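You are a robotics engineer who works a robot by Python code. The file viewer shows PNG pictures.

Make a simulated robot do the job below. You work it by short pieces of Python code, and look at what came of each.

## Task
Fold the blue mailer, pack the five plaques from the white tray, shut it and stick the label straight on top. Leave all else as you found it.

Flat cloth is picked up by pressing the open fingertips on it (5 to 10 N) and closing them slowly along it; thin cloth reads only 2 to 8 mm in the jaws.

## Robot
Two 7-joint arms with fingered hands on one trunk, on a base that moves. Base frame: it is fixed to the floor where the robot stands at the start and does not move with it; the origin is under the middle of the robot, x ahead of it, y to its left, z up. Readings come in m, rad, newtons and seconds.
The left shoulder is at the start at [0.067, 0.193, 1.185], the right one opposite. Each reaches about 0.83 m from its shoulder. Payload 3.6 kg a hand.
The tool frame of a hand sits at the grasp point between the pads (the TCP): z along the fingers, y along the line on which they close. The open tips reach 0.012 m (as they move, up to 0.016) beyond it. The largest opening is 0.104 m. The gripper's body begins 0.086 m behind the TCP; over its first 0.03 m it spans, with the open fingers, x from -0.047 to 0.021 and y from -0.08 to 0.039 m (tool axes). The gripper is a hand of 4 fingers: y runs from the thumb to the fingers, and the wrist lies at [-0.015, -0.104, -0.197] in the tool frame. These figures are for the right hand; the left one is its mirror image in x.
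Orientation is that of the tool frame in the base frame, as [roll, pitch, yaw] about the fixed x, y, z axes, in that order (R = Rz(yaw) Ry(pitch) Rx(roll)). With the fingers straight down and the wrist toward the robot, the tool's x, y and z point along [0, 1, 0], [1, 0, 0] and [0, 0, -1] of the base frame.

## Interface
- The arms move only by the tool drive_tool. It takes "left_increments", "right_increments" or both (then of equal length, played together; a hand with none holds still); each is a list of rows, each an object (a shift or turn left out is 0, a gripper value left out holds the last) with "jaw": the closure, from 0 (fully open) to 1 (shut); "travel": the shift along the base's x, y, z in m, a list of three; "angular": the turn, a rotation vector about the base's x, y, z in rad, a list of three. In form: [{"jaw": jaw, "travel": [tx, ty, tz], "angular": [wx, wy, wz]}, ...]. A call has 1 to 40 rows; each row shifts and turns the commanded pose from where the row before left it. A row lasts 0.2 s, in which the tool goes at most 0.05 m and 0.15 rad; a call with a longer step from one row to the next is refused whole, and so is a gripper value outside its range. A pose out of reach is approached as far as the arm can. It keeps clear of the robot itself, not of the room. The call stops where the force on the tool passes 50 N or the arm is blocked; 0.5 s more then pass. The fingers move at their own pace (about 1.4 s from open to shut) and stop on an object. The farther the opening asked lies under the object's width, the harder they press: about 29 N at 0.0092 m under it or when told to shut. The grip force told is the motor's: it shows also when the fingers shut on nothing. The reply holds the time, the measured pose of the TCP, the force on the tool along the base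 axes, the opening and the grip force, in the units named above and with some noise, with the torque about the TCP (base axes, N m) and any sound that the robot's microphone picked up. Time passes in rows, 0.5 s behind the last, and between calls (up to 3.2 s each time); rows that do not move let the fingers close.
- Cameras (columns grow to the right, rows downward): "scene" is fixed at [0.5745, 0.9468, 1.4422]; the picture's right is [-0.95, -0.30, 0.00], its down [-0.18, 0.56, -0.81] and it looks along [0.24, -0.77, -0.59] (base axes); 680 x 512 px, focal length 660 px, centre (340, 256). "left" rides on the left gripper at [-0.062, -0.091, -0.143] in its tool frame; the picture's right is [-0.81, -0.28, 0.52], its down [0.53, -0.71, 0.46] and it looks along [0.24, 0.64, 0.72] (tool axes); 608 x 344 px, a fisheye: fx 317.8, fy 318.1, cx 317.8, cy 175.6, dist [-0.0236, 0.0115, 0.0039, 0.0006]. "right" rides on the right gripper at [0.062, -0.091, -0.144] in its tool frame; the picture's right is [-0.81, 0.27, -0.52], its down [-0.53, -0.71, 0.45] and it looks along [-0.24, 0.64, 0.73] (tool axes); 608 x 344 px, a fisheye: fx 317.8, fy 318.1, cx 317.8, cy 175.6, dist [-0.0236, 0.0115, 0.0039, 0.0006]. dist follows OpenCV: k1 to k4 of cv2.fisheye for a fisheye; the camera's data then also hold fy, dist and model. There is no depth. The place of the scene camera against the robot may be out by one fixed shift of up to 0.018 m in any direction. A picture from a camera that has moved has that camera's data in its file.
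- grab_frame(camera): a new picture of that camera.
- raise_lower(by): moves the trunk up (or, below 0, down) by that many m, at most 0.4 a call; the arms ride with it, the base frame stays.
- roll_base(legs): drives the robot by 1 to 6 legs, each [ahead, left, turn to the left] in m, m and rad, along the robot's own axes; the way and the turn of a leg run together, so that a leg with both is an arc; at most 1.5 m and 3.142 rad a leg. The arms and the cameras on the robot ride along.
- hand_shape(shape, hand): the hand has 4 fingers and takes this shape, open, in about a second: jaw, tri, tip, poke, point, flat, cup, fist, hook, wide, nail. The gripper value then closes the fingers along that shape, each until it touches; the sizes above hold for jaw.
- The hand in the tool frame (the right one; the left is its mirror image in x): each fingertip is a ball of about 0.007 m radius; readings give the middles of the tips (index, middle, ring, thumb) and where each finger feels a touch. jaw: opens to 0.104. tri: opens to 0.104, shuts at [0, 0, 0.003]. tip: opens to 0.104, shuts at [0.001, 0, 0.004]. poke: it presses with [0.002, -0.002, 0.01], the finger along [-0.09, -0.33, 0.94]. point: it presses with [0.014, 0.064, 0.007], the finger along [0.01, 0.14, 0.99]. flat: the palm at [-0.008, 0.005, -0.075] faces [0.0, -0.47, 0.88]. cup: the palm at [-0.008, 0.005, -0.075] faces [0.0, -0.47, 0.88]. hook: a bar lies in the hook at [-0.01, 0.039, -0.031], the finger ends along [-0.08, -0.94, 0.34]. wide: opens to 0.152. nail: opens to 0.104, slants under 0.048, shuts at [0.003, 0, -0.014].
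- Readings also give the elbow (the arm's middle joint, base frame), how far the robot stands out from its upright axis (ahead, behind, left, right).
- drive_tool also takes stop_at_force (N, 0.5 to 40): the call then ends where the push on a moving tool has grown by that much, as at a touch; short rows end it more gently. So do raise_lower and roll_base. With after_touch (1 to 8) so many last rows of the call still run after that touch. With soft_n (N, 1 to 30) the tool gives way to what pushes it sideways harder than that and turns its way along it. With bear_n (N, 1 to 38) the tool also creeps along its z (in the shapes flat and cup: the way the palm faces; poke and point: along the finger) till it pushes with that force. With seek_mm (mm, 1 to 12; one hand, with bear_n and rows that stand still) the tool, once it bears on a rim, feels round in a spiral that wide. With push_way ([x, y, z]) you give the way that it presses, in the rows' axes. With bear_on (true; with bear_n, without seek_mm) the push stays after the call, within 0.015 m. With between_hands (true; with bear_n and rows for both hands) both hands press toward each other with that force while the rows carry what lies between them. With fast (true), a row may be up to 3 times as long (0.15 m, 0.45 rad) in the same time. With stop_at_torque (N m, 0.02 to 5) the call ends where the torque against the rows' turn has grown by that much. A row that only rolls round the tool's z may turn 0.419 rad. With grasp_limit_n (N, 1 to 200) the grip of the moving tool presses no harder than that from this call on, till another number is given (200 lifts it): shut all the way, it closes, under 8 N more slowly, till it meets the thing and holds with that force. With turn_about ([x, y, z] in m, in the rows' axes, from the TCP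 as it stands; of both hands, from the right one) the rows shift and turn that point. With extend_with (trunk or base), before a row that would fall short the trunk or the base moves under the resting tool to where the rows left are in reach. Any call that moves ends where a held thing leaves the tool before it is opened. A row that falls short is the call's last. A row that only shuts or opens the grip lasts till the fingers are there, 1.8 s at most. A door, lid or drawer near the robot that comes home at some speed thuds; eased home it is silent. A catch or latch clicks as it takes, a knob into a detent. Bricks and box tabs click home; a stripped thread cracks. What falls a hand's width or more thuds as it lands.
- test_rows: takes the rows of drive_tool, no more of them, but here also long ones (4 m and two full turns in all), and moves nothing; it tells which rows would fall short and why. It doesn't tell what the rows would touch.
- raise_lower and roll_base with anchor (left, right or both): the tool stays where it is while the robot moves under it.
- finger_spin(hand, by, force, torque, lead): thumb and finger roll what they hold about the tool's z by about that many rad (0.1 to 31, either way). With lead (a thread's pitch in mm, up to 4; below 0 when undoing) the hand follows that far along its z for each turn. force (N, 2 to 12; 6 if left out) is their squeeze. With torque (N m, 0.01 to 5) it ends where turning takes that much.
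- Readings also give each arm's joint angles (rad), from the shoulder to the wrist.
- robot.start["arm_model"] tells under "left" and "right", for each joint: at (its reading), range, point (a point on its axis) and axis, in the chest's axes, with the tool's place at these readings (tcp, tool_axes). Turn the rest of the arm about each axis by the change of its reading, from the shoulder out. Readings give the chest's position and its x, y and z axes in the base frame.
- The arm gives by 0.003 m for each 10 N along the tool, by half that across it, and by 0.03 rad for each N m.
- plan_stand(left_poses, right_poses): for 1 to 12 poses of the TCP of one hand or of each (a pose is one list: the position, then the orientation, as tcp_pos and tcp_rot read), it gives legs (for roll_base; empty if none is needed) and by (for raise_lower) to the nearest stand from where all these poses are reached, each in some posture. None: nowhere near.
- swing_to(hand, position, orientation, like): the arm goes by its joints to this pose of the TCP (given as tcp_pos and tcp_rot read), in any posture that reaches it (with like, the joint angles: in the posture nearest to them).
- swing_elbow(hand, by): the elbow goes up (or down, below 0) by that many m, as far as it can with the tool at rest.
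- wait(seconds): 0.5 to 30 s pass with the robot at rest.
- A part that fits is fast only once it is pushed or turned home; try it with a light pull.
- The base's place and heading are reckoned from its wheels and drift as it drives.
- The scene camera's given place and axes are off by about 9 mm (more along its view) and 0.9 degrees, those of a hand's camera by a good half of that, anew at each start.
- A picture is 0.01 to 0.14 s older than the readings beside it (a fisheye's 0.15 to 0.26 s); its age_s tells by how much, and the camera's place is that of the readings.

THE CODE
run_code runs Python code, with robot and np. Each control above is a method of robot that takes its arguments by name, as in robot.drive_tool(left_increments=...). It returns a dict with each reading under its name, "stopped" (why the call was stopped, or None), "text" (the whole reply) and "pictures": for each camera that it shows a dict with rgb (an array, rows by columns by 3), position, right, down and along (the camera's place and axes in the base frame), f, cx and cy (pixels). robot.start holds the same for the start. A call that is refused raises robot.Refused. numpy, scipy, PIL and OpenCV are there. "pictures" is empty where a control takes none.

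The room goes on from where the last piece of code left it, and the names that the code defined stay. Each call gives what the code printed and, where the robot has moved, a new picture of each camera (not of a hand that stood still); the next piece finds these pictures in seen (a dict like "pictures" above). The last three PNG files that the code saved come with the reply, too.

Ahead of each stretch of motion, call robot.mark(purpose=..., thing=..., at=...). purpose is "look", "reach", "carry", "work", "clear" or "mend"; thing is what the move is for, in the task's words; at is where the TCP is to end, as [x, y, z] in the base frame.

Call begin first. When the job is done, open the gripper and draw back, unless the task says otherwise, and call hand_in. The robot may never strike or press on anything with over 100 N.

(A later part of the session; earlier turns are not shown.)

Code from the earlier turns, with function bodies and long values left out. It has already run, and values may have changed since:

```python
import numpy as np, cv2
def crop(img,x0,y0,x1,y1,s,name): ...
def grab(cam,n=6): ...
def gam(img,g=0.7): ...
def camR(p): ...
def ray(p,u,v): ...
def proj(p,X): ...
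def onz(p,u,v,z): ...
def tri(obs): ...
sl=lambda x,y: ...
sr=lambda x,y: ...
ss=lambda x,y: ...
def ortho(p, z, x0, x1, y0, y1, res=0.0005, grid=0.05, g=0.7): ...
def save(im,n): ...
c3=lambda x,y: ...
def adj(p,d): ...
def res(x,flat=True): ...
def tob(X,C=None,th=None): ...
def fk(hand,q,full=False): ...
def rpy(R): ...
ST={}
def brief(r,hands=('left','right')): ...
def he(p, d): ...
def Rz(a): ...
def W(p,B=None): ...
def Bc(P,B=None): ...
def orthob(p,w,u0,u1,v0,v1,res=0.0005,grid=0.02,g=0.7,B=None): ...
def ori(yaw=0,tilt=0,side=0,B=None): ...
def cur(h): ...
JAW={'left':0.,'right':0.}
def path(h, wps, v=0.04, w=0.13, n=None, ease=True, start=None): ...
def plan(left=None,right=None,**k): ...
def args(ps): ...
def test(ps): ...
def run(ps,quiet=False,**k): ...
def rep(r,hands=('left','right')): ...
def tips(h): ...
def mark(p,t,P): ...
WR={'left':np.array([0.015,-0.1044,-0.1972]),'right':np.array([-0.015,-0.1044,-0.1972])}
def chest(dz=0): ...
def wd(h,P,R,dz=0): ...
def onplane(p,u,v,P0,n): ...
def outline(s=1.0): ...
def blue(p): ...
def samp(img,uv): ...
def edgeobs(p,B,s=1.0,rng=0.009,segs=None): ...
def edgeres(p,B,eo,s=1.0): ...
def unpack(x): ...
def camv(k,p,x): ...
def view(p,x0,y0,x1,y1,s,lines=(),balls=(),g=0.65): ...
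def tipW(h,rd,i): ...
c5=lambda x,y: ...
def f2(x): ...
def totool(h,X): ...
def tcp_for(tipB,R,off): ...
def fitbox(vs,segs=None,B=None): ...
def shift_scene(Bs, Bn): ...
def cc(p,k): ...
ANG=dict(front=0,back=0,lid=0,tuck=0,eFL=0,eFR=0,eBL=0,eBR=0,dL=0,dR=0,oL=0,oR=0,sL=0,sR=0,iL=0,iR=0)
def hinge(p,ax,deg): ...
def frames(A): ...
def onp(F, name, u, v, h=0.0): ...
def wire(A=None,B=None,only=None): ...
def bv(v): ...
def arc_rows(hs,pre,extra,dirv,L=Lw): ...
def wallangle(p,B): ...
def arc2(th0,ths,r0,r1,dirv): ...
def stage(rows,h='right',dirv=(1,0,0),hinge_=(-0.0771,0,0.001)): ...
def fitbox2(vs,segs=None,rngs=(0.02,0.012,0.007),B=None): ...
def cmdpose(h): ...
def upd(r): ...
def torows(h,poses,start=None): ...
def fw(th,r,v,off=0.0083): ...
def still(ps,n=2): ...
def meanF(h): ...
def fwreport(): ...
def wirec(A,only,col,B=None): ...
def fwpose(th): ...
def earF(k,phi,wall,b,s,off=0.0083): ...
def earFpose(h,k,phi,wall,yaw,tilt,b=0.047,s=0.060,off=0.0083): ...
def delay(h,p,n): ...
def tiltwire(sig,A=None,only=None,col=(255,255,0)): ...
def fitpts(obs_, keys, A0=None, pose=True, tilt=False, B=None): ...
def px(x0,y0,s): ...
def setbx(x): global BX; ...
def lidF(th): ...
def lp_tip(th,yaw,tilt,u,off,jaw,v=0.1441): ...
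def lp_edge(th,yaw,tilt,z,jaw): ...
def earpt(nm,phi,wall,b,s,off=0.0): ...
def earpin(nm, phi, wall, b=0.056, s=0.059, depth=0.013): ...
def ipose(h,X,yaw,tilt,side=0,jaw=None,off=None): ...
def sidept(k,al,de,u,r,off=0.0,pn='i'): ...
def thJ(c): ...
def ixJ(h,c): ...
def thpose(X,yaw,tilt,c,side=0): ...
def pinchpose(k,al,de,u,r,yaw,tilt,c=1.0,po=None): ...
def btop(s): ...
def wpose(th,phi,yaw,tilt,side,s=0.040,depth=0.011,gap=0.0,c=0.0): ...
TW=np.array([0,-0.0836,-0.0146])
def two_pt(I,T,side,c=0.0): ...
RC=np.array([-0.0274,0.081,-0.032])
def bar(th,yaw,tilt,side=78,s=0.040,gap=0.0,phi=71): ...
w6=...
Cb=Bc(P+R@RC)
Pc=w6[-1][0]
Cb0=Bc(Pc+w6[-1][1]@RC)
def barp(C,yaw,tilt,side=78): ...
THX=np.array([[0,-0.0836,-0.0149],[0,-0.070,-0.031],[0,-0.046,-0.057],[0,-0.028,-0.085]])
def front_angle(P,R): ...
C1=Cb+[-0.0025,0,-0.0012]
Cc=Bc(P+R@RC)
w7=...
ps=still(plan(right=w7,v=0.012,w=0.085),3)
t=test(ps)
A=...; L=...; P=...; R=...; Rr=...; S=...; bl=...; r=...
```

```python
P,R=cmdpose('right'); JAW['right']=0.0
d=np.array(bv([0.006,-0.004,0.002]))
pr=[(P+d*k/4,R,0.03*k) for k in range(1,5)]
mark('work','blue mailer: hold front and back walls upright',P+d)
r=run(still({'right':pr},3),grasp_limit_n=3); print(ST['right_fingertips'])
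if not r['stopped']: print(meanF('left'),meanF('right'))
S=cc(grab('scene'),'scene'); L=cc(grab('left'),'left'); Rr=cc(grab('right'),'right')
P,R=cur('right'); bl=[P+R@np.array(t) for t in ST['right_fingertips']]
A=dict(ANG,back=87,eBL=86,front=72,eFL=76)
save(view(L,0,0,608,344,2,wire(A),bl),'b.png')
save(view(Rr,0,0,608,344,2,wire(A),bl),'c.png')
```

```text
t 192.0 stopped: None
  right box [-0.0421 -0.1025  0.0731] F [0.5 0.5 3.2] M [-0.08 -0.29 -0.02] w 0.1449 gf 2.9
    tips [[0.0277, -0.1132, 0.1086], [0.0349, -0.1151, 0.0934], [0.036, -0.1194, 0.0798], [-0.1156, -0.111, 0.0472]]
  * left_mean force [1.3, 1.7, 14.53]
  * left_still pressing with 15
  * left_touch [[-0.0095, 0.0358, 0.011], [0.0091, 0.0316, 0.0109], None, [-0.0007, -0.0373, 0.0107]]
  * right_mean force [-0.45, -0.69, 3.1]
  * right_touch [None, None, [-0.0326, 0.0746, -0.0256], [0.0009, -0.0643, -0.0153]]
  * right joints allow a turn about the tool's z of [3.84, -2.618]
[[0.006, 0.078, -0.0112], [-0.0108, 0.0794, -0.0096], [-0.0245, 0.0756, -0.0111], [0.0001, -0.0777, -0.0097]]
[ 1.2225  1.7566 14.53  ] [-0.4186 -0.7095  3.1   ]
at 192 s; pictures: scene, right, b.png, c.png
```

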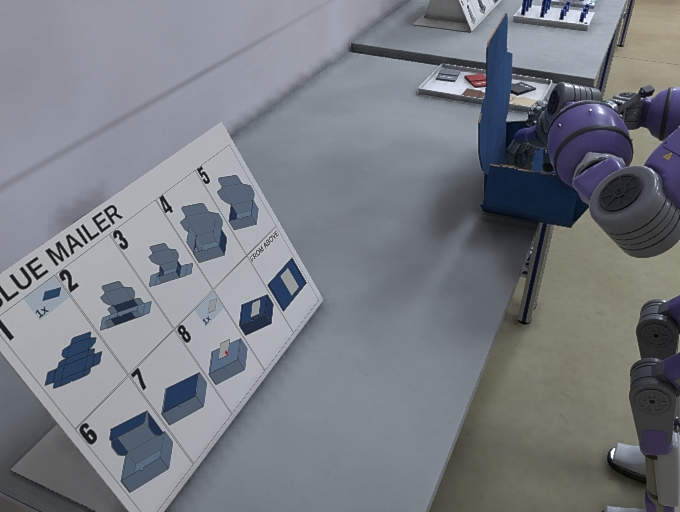

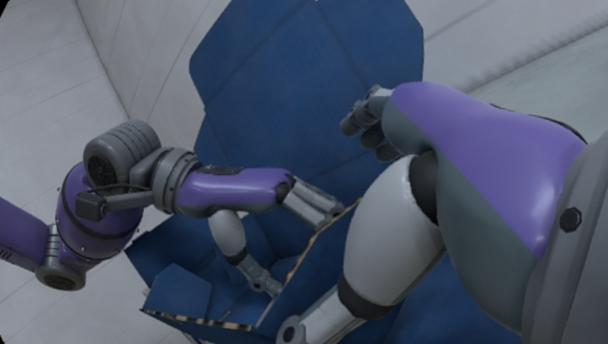

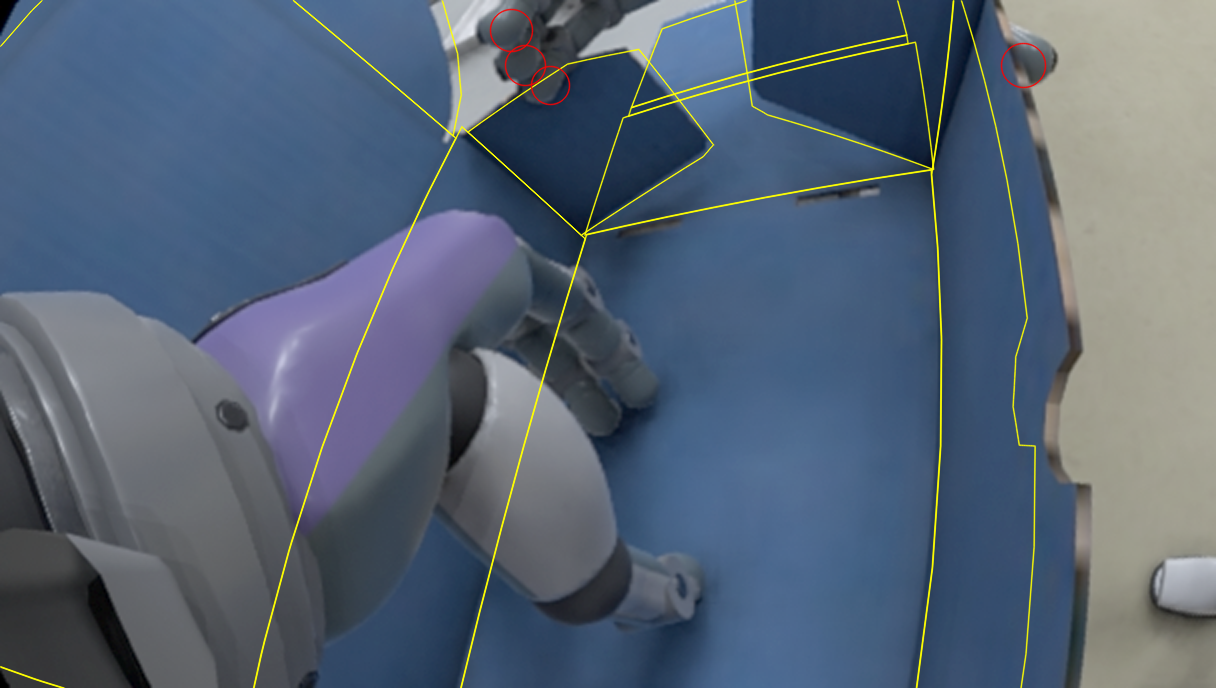

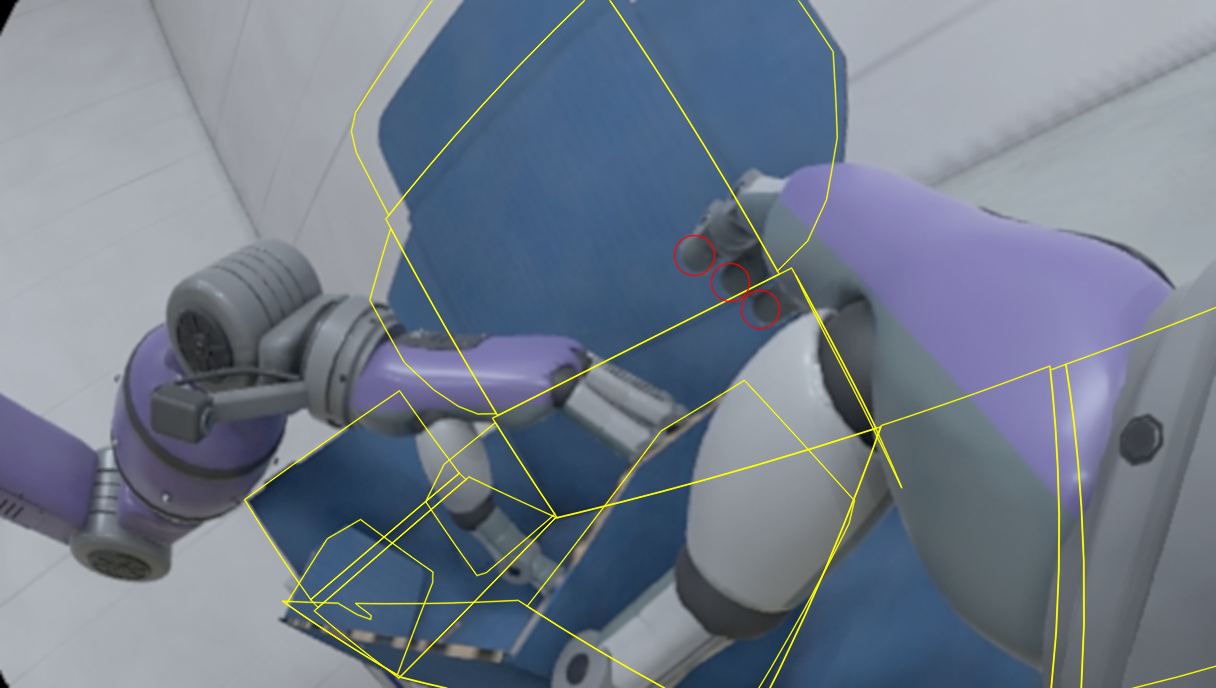

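```python
P,R=cmdpose('right')
d=R@np.array([0,0.008,-0.005])+np.array([0,0,-0.003])
pr=[(P+d*max(0,k-1)/6,R,0.07+0.115*k/7) for k in range(1,8)]
r=run(still({'right':pr},3),grasp_limit_n=8); print(ST['right_fingertips'])
if not r['stopped']: print(meanF('left'),meanF('right'))
S=cc(grab('scene'),'scene'); L=cc(grab('left'),'left'); Rr=cc(grab('right'),'right')
P,R=cur('right'); bl=[P+R@np.array(t) for t in ST['right_fingertips']]
A=dict(ANG,back=87,eBL=86,front=86,eFL=86)
save(view(S,400,0,680,280,4,wire(A),bl),'a.png')
save(view(L,0,0,608,344,2,wire(A),bl),'b.png')
save(view(Rr,0,0,608,344,2,wire(A),bl),'c.png')
```

```text
t 194.5 stopped: None
  right box [-0.0339 -0.1091  0.0736] F [-2.5 -1.7  5.7] M [-0.13 -0.42 -0.02] w 0.1283 gf 8.2
    tips [[0.025, -0.1123, 0.1036], [0.0336, -0.1163, 0.0905], [0.0399, -0.1207, 0.0778], [-0.0945, -0.111, 0.0511]]
  * left_mean force [1.61, 2.02, 14.73]
  * left_still pressing with 15
  * left_touch [[-0.0095, 0.0361, 0.0111], [0.0087, 0.031, 0.0114], None, [-0.0018, -0.0372, 0.0109]]
  * right_mean force [-1.97, -1.14, 5.34]
  * right_touch [None, None, [-0.0293, 0.0694, -0.0197], [-0.0016, -0.0586, -0.0055]]
  * right joints allow a turn about the tool's z of [3.84, -2.618]
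[[0.006, 0.0658, -0.0035], [-0.0098, 0.0692, -0.0042], [-0.0245, 0.0705, -0.0055], [0.0004, -0.0646, -0.003]]
[ 1.5178  2.0901 14.73  ] [-1.9169 -1.2272  5.34  ]
at 195 s; pictures: scene, right, a.png, b.png, c.png
```

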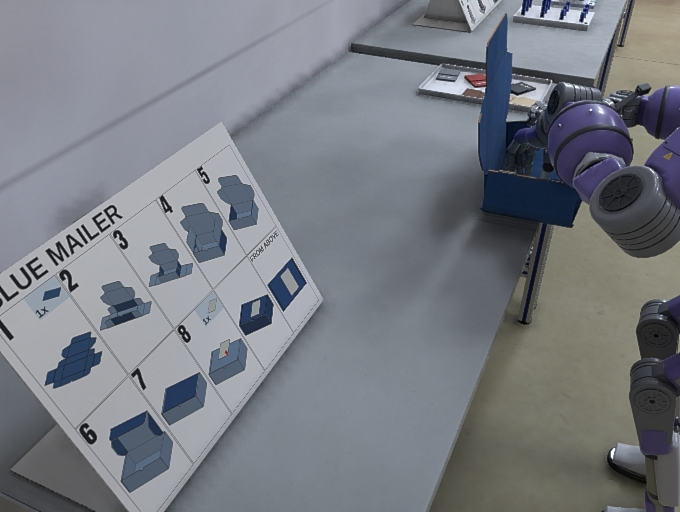

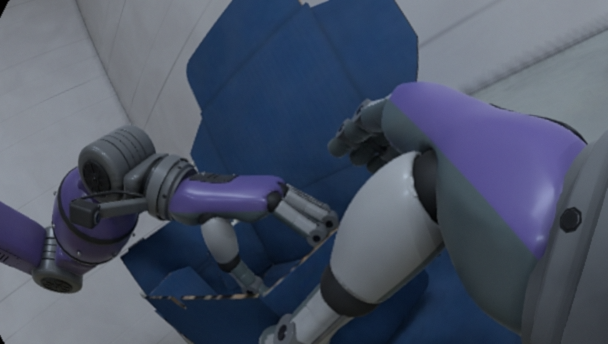

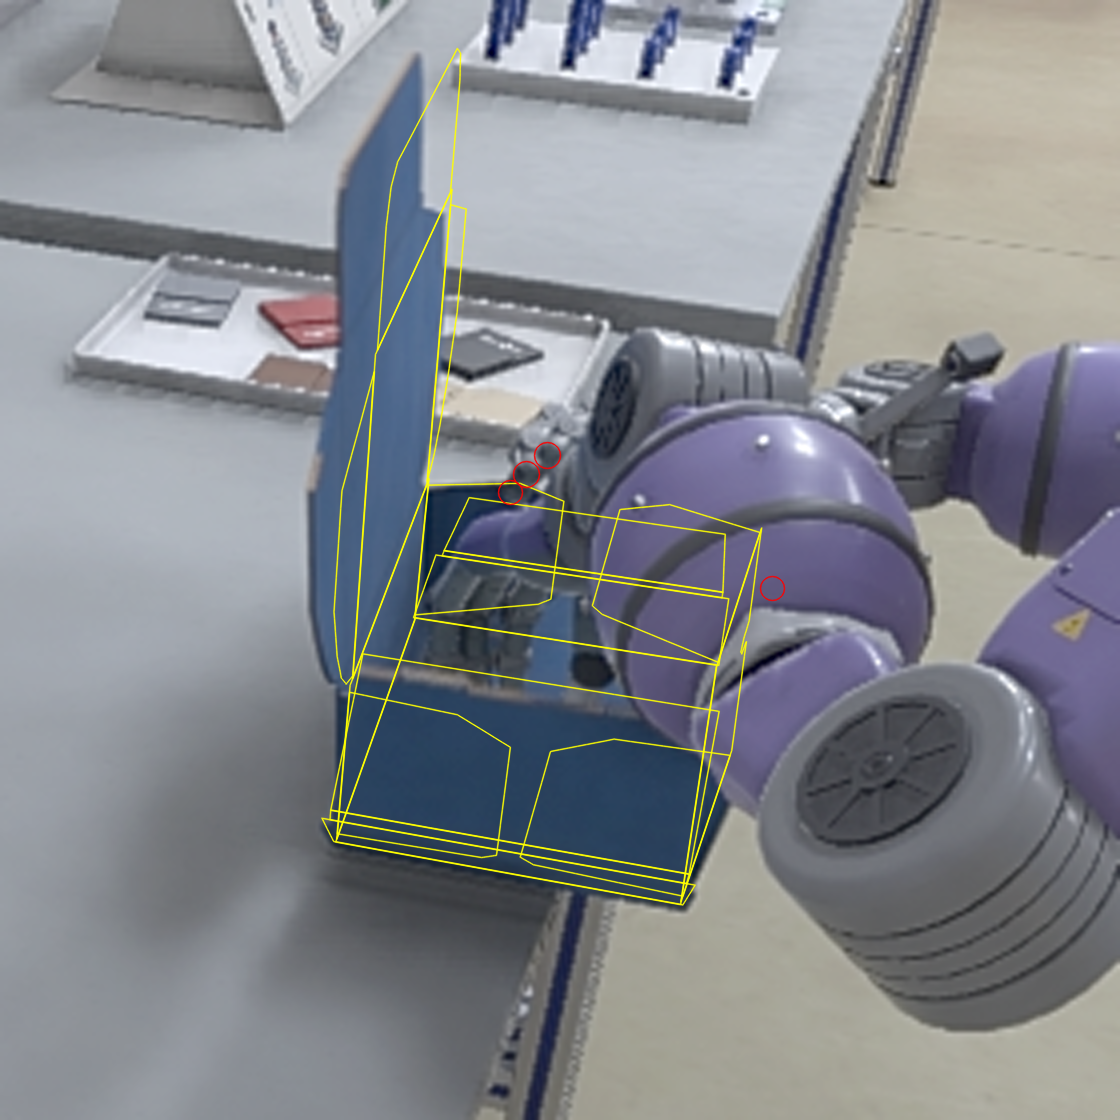

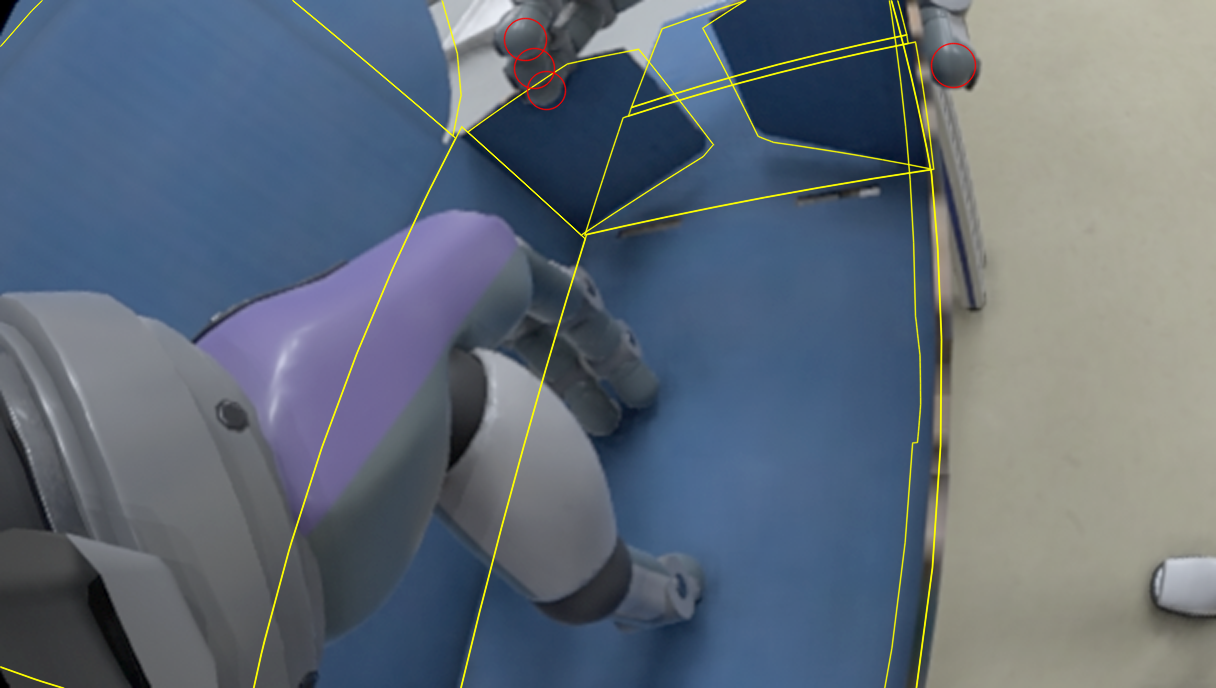

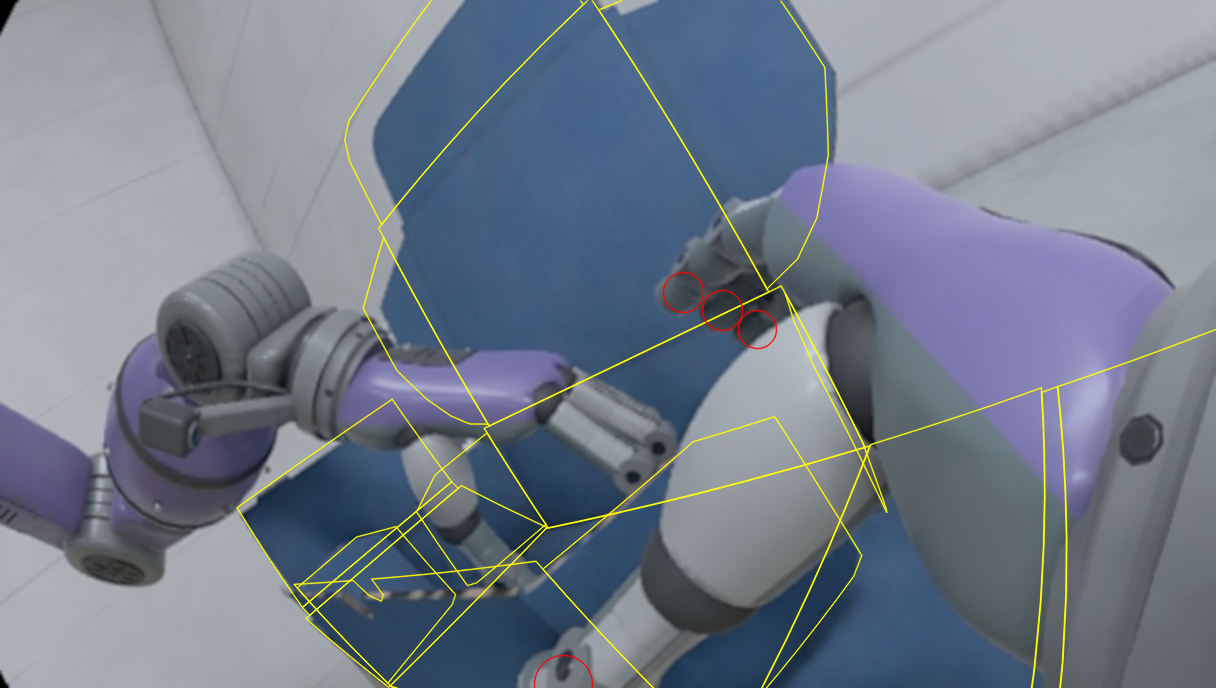

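```python
def fpose(X,yaw,tilt,c,h='left'):
    R=ori(yaw,tilt); return (tcp_for(np.array(X,float),R,ixJ(h,c)),R,c)
P,R=cmdpose('left')
wL=[(P+[0,0,0.03],R,0.45),fpose([0.012,-0.005,0.10],-67,0,0.45),fpose([-0.002,0.075,0.165],-79,5,0.45),fpose([-0.009,0.165,0.172],-88,20,0.45),fpose([-0.011,0.217,0.145],-90,40,0.45),fpose([-0.011,0.220,0.106],-90,50,0.45)]
for P,R,j in wL: print(Bc(P+R@thJ(0.45)),Bc(P+R@WR['left']),round(wd('left',P,R),3))
ps=still(plan(left=wL,v=0.03),2); t=test(ps)
if 'every row' in t:
    mark('reach','blue mailer: left inner wall',wL[-1][0])
    r=run(ps); rep(r,['right']); print(ST['right_fingertips'])
    if not r['stopped']: print(meanF('right'))
    S=cc(grab('scene'),'scene'); L=cc(grab('left'),'left'); Rr=cc(grab('right'),'right')
    ANG.update(back=83.5,eBL=78,front=83,eFL=78,oL=32)
    save(view(S,400,0,680,280,4,wire()),'a.png')
    save(view(L,0,0,608,344,2,wire()),'b.png')
    save(view(Rr,0,0,608,344,2,wire()),'c.png')
```

```text
[-0.0136  0.0265  0.035 ] [-0.038   0.0928  0.2343] 0.344
[-0.0107  0.0638  0.101 ] [-0.0234  0.1321  0.3007] 0.317
[-0.0099  0.1468  0.1597] [-0.0113  0.2331  0.3527] 0.303
[-0.0054  0.2334  0.1482] [0.005  0.3658 0.3127] 0.359
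[-0.005   0.273   0.0994] [0.01   0.4533 0.2088] 0.442
[-0.005   0.2672  0.0513] [0.01   0.4637 0.1278] 0.488
{'left': 17} every row is in reach
left fingertips at the last pose, as now bent (base frame): [[0.54, -0.019, 0.884], [0.557, -0.02, 0.883], [0.574, -0.021, 0.887], [0.55, 0.025, 0.833]]
t 198.7 stopped: None
  left box [-0.0083  0.2469  0.0803] F [ 0.1 -0.1 -0.4] M [ 0.03 -0.01 -0.02] w 0.0567 gf 0.1
    tips [[-0.0144, 0.2221, 0.1042], [0.0032, 0.221, 0.1045], [0.0203, 0.2223, 0.107], [-0.0085, 0.2676, 0.0508]]
  * left_mean force [-0.08, 0.32, 0.04]
  * right_mean force [-1.94, -1.03, 7.41]
  * right_touch [None, None, [-0.0285, 0.0639, -0.0169], [-0.0013, -0.0575, -0.006]]
  * left joints allow a turn about the tool's z of [1.571, -1.571]
t 198.7 stopped: None
  right box [-0.0334 -0.109   0.0741] F [-0.6 -0.   6.2] M [-0.19 -0.47 -0.12] w 0.1182 gf 0.5
    tips [[0.0243, -0.109, 0.1032], [0.0311, -0.1121, 0.0884], [0.0343, -0.1169, 0.0765], [-0.0951, -0.1104, 0.0507]]
  * left_mean force [-0.08, 0.32, 0.04]
  * right_mean force [-1.94, -1.03, 7.41]
  * right_touch [None, None, [-0.0285, 0.0639, -0.0169], [-0.0013, -0.0575, -0.006]]
  * left joints allow a turn about the tool's z of [1.571, -1.571]
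[[0.0062, 0.0643, -0.0005], [-0.0103, 0.0654, -0.0001], [-0.0233, 0.0641, -0.0022], [0.0001, -0.0659, -0.0023]]
[-1.8919 -1.1159  7.41  ]
at 199 s; pictures: scene, right, left, a.png, b.png, c.png
```

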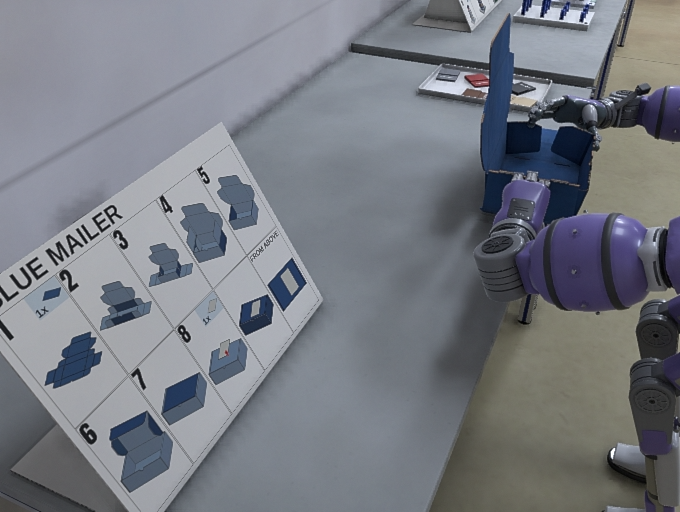

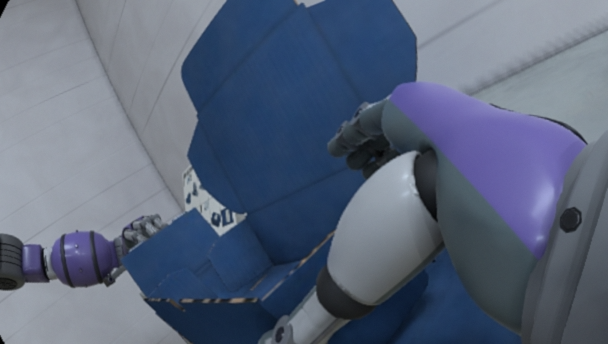

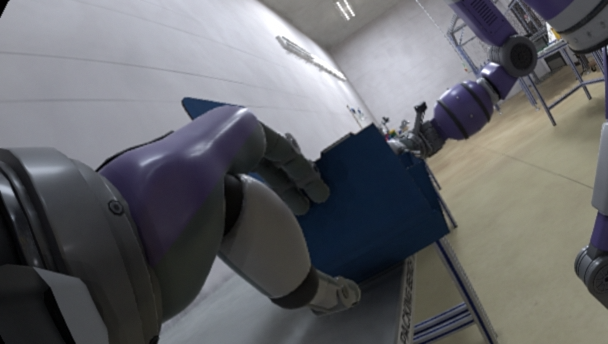

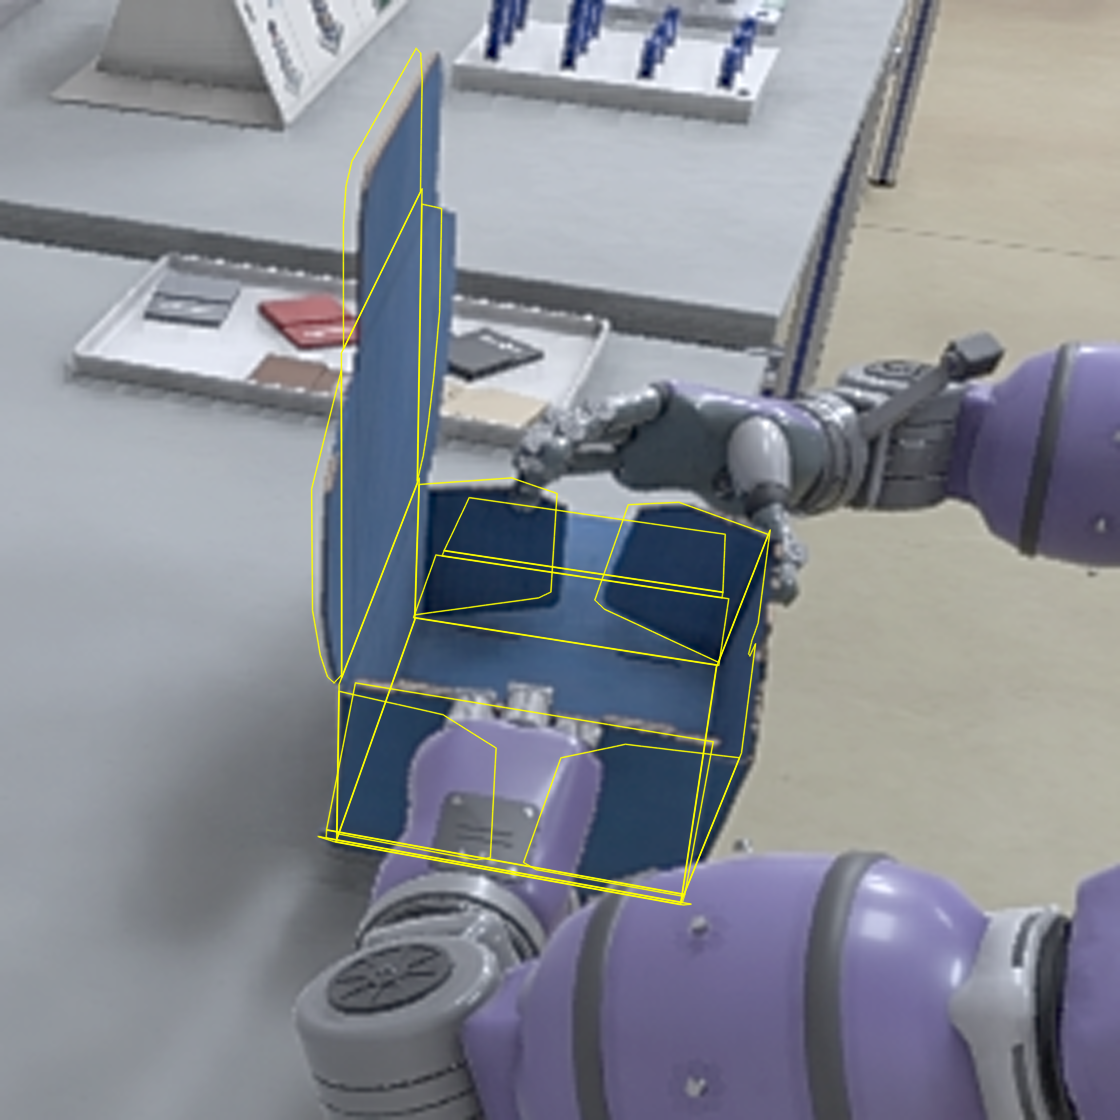

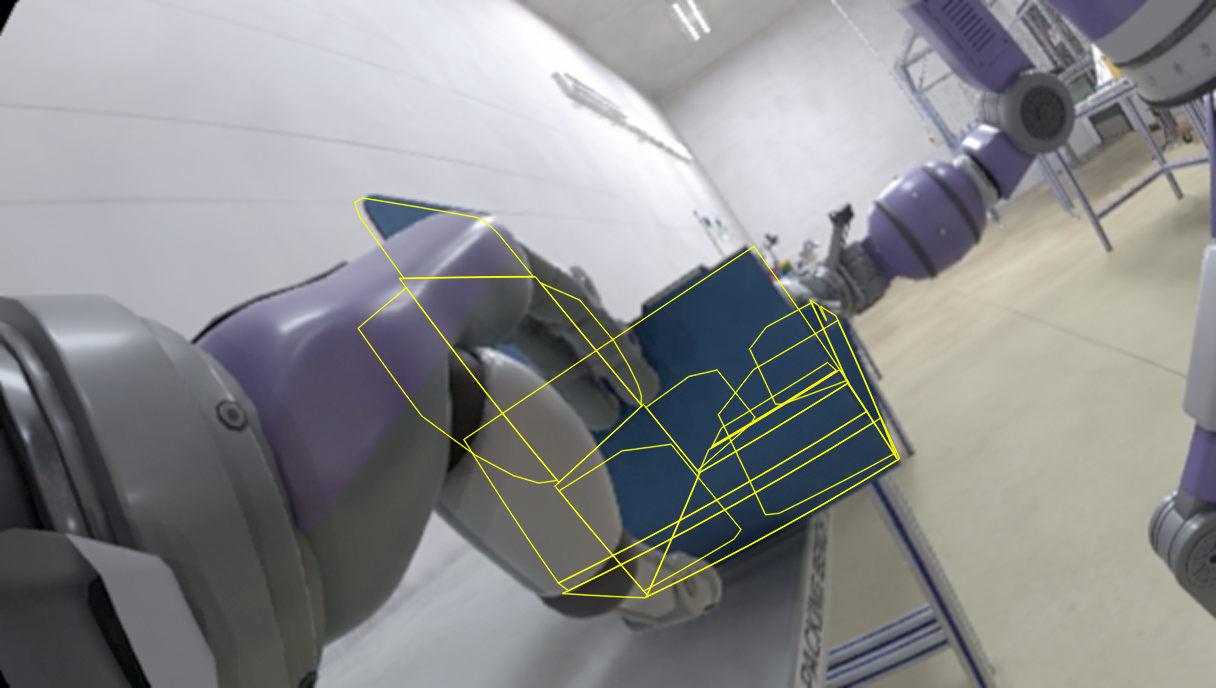

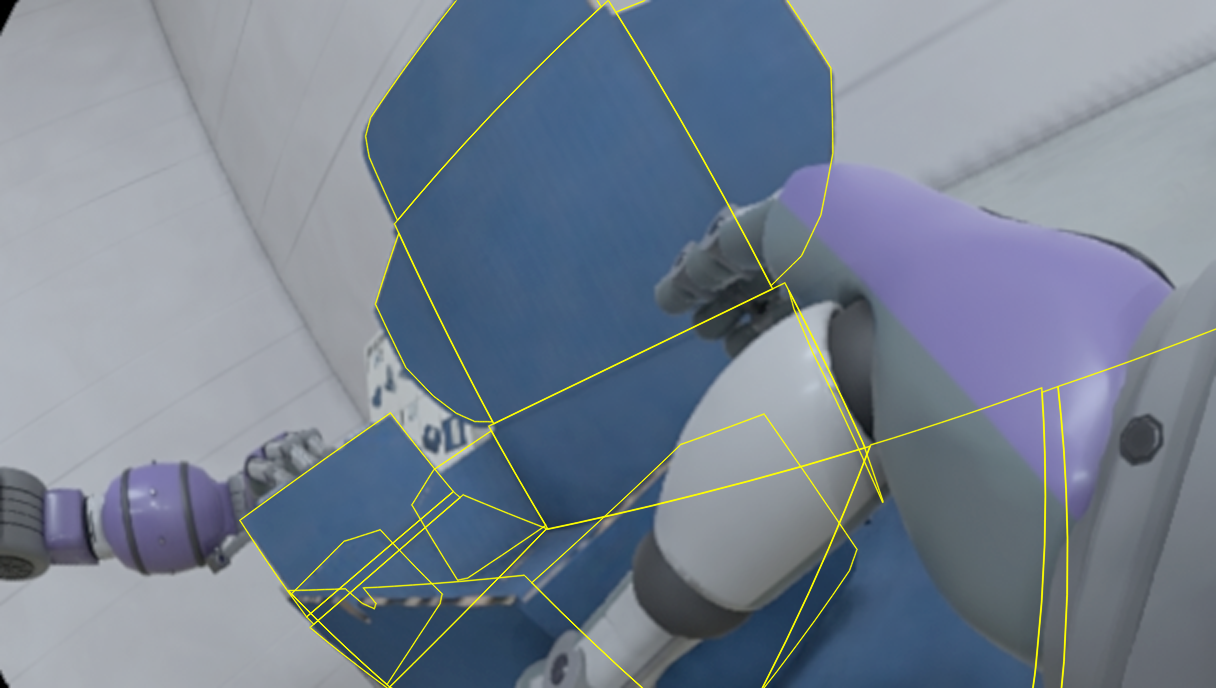

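```python
print(ST['left_fingertips'])
def rollpose(k,al,de,r=0.05,dist=0.0712,c=0.45,ro=None,tmax=58,u=-0.011,h=None):
    m=1 if k=='L' else -1; h=h or ('left' if k=='L' else 'right')
    Fp=sidept(k,al,de,u,r,0.0078)
    if ro is None:
        rs=np.linspace(0.01,0.078,200); T=np.array([sidept(k,al,de,u,q,0.0078,'o') for q in rs]); dd=np.linalg.norm(T-Fp,axis=1)
        ok=np.where(dd>=dist)[0]; Tp=T[ok[-1]] if len(ok) else T[0]
    else: Tp=sidept(k,al,de,u,ro,0.0078,'o')
    d=Fp-Tp; tilt=min(tmax,np.degrees(np.arctan2(d[2],-m*d[1])))
    if ro is not None: c=1-(np.linalg.norm(d)-0.015)/0.104
    R=ori(-90*m,tilt); return (tcp_for(Fp,R,ixJ(h,c)),R,float(min(1,c)))
wM=[rollpose('L',a,d) for a,d in[(33,55),(42,62),(52,70),(62,77),(72,82),(81,86),(88,90)]]
for P,R,j in wM: print(Bc(P+R@ixJ('left',0.45)),Bc(P+R@thJ(0.45)),Bc(P+R@WR['left']))
ps=still(plan(left=wM,v=0.009),2); t=test(ps)
if 'every row' in t:
    mark('work','blue mailer: left side wall',wM[-1][0])
    r=run(ps,stop_at_force=8); rep(r,['right']); print(ST['right_fingertips'])
    S=cc(grab('scene'),'scene'); L=cc(grab('left'),'left'); Rr=cc(grab('right'),'right')
    A=dict(ANG,back=86,eBL=89,front=83,eFL=89,oL=88,sL=45,iL=45)
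    save(view(S,400,0,680,280,4,wire(A)),'a.png')
    save(view(L,0,0,608,344,2,wire(A)),'b.png')
    save(view(Rr,0,0,608,344,2,wire(A)),'c.png')
```

```text
[[-0.0062, 0.0342, 0.0035], [0.0114, 0.0352, 0.0041], [0.0285, 0.0363, 0.0013], [-0.0002, -0.0359, 0.0032]]
[-0.0109  0.1995  0.0999] [-0.0049  0.2386  0.0392] [0.0101 0.4439 0.0875]
[-0.0109  0.1764  0.1112] [-0.0049  0.2155  0.0505] [0.0101 0.4208 0.0988]
[-0.0109  0.1493  0.1172] [-0.0049  0.1884  0.0565] [0.0101 0.3937 0.1048]
[-0.0109  0.1233  0.1169] [-0.0049  0.1624  0.0562] [0.0101 0.3677 0.1045]
[-0.0109  0.1001  0.1122] [-0.0049  0.1474  0.0576] [0.0101 0.3438 0.1343]
[-0.0109  0.0813  0.1044] [-0.0049  0.1379  0.0596] [0.0101 0.3166 0.1716]
[-0.0109  0.068   0.0954] [-0.0049  0.1305  0.0594] [0.0101 0.2909 0.1964]
{'left': 20} every row is in reach
left fingertips at the last pose, as now bent (base frame): [[0.537, -0.174, 0.874], [0.554, -0.175, 0.874], [0.571, -0.175, 0.877], [0.546, -0.112, 0.839]]
t 205.6 stopped: stopped in row 20 (right hand): the held thing left the tool; the commanded pose is now the measured one
  left box [-0.0019  0.1026  0.0805] F [ 0.8 -0.1  2.5] M [-0.04 -0.02  0.03] w 0.0577 gf 0.0
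    tips [[-0.0072, 0.0694, 0.0956], [0.0095, 0.0698, 0.0955], [0.0266, 0.071, 0.0984], [-0.0013, 0.1331, 0.059]]
  * left_mean force [-0.19, 1.19, 2.5]
  * left_touch [None, [0.0104, 0.0362, 0.0128], None, None]
  * right_mean force [-2.49, -0.44, 4.19]
  * right_touch [None, None, [-0.0316, 0.0702, -0.0214], None]
  * left joints allow a turn about the tool's z of [2.618, -0.524]
  * stopped in row 20 (right hand) the held thing left the tool; the commanded pose is now the measured one
t 205.6 stopped: stopped in row 20 (right hand): the held thing left the tool; the commanded pose is now the measured one
  right box [-0.0339 -0.1092  0.0736] F [-1.1 -1.4  4.3] M [-0.05 -0.25 -0.11] w 0.1242 gf 0.1
    tips [[0.0266, -0.112, 0.1052], [0.0334, -0.114, 0.09], [0.0403, -0.1227, 0.0779], [-0.1, -0.1119, 0.0487]]
  * left_mean force [-0.19, 1.19, 2.5]
  * left_touch [None, [0.0104, 0.0362, 0.0128], None, None]
  * right_mean force [-2.49, -0.44, 4.19]
  * right_touch [None, None, [-0.0316, 0.0702, -0.0214], None]
  * left joints allow a turn about the tool's z of [2.618, -0.524]
  * stopped in row 20 (right hand) the held thing left the tool; the commanded pose is now the measured one
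[[0.0065, 0.0679, -0.0031], [-0.0102, 0.0687, -0.0014], [-0.0255, 0.0708, -0.0069], [0.0004, -0.0706, -0.004]]
at 206 s; pictures: scene, right, left, a.png, b.png, c.png
```

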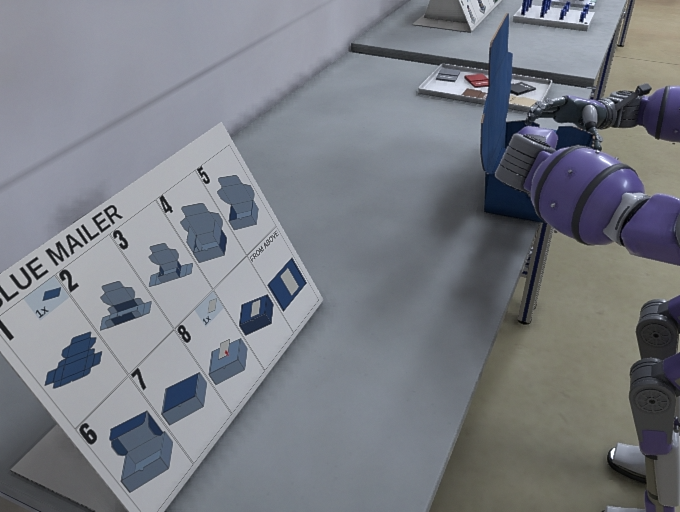

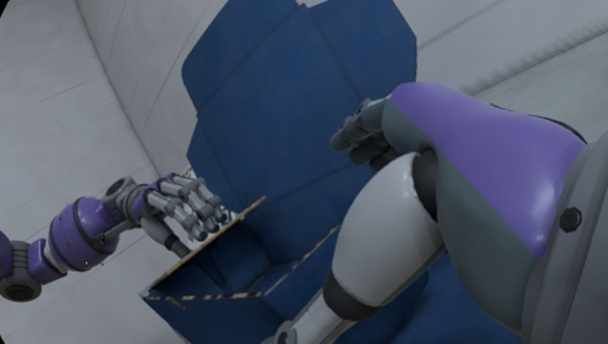

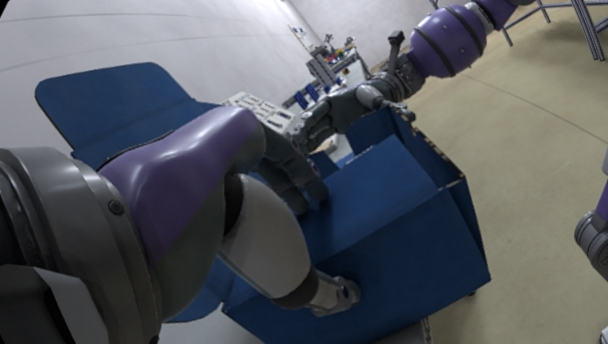

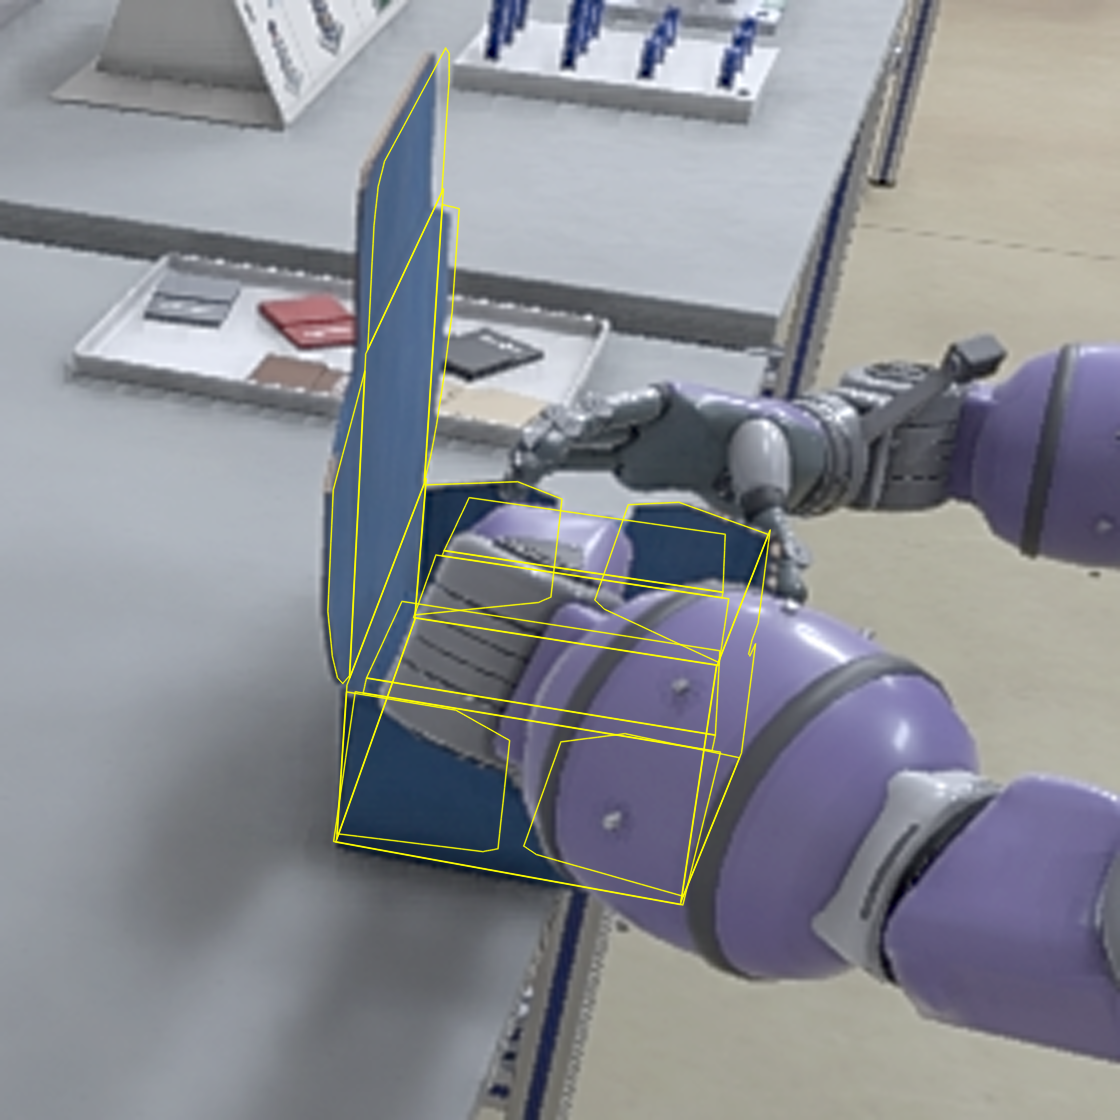

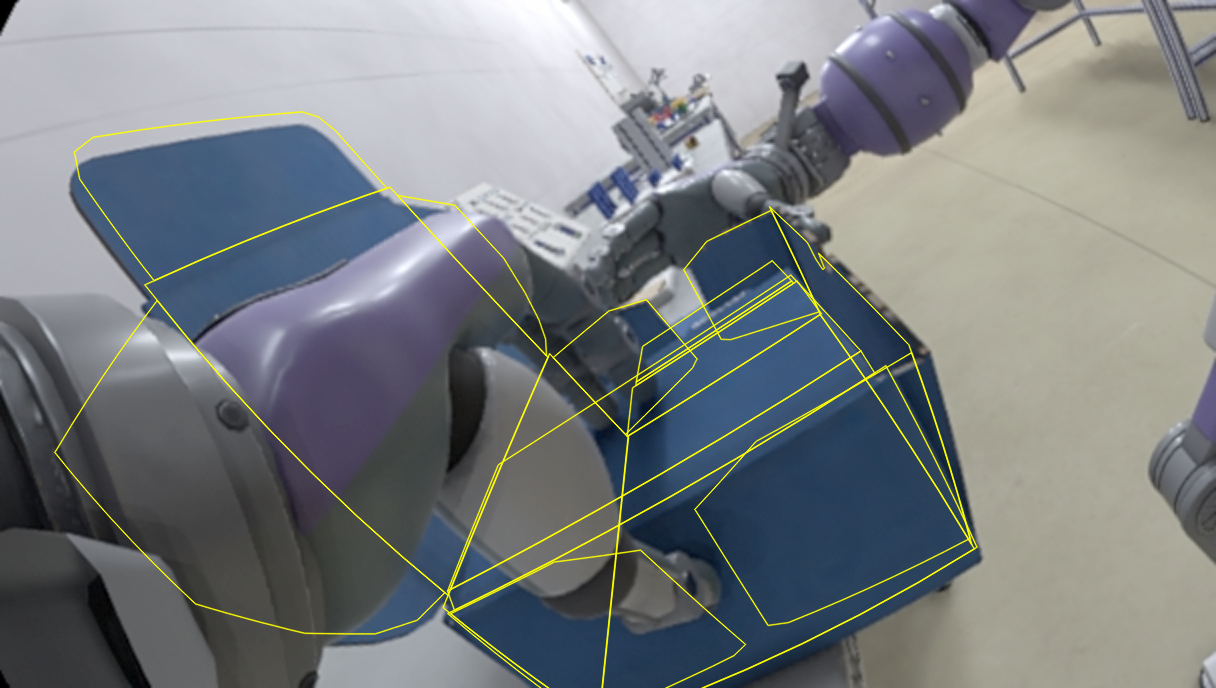

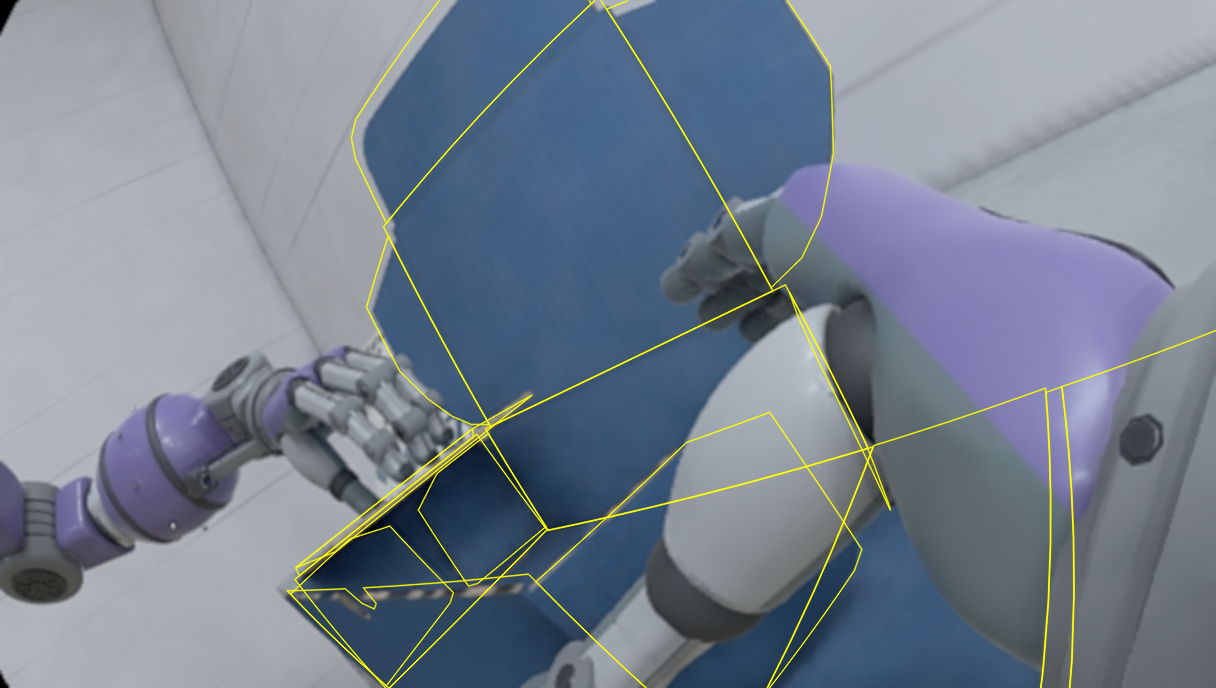

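```python
P,R=cmdpose('right'); JAW['right']=0.185
d=R@np.array([0,0.004,-0.002])+np.array([0,0,-0.0015])
pr=[(P+d*k/4,R,0.185+0.07*k/4) for k in range(1,5)]
mark('work','blue mailer: hold front and back walls upright',P+d)
r=run(still({'right':pr},4),grasp_limit_n=10); print(ST['right_fingertips'])
if not r['stopped']: print(meanF('left'),meanF('right'))
S=cc(grab('scene'),'scene'); L=cc(grab('left'),'left'); Rr=cc(grab('right'),'right')
A=dict(ANG,back=87,eBL=89,front=87,eFL=89,oL=87,sL=45,iL=45)
save(view(S,400,0,680,280,4,wire(A)),'a.png')
save(view(L,200,60,520,344,4),'b.png')
save(view(Rr,60,150,380,344,4,wire(A)),'c.png')
```

```text
t 208.8 stopped: stopped in row 8 (right hand): the held thing left the tool; the commanded pose is now the measured one
  right box [-0.0305 -0.1099  0.0749] F [-0.5 -0.1 -0.1] M [-0.01 -0.02  0.01] w 0.1069 gf 0.0
    tips [[0.023, -0.1078, 0.1015], [0.032, -0.1108, 0.0864], [0.0374, -0.1185, 0.0733], [-0.0923, -0.11, 0.0517]]
  * left_mean force [0.1, -0.13, 1.23]
  * left_touch [None, [0.0112, 0.0348, 0.0115], None, None]
  * right_mean force [-0.84, -0.07, 0.95]
  * right joints allow a turn about the tool's z of [3.84, -2.443]
  * stopped in row 8 (right hand) the held thing left the tool; the commanded pose is now the measured one
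[[0.006, 0.0594, 0.0018], [-0.0115, 0.0624, 0.0026], [-0.027, 0.0629, -0.0019], [0.0004, -0.066, -0.0013]]
at 209 s; pictures: scene, right, a.png, b.png, c.png
```

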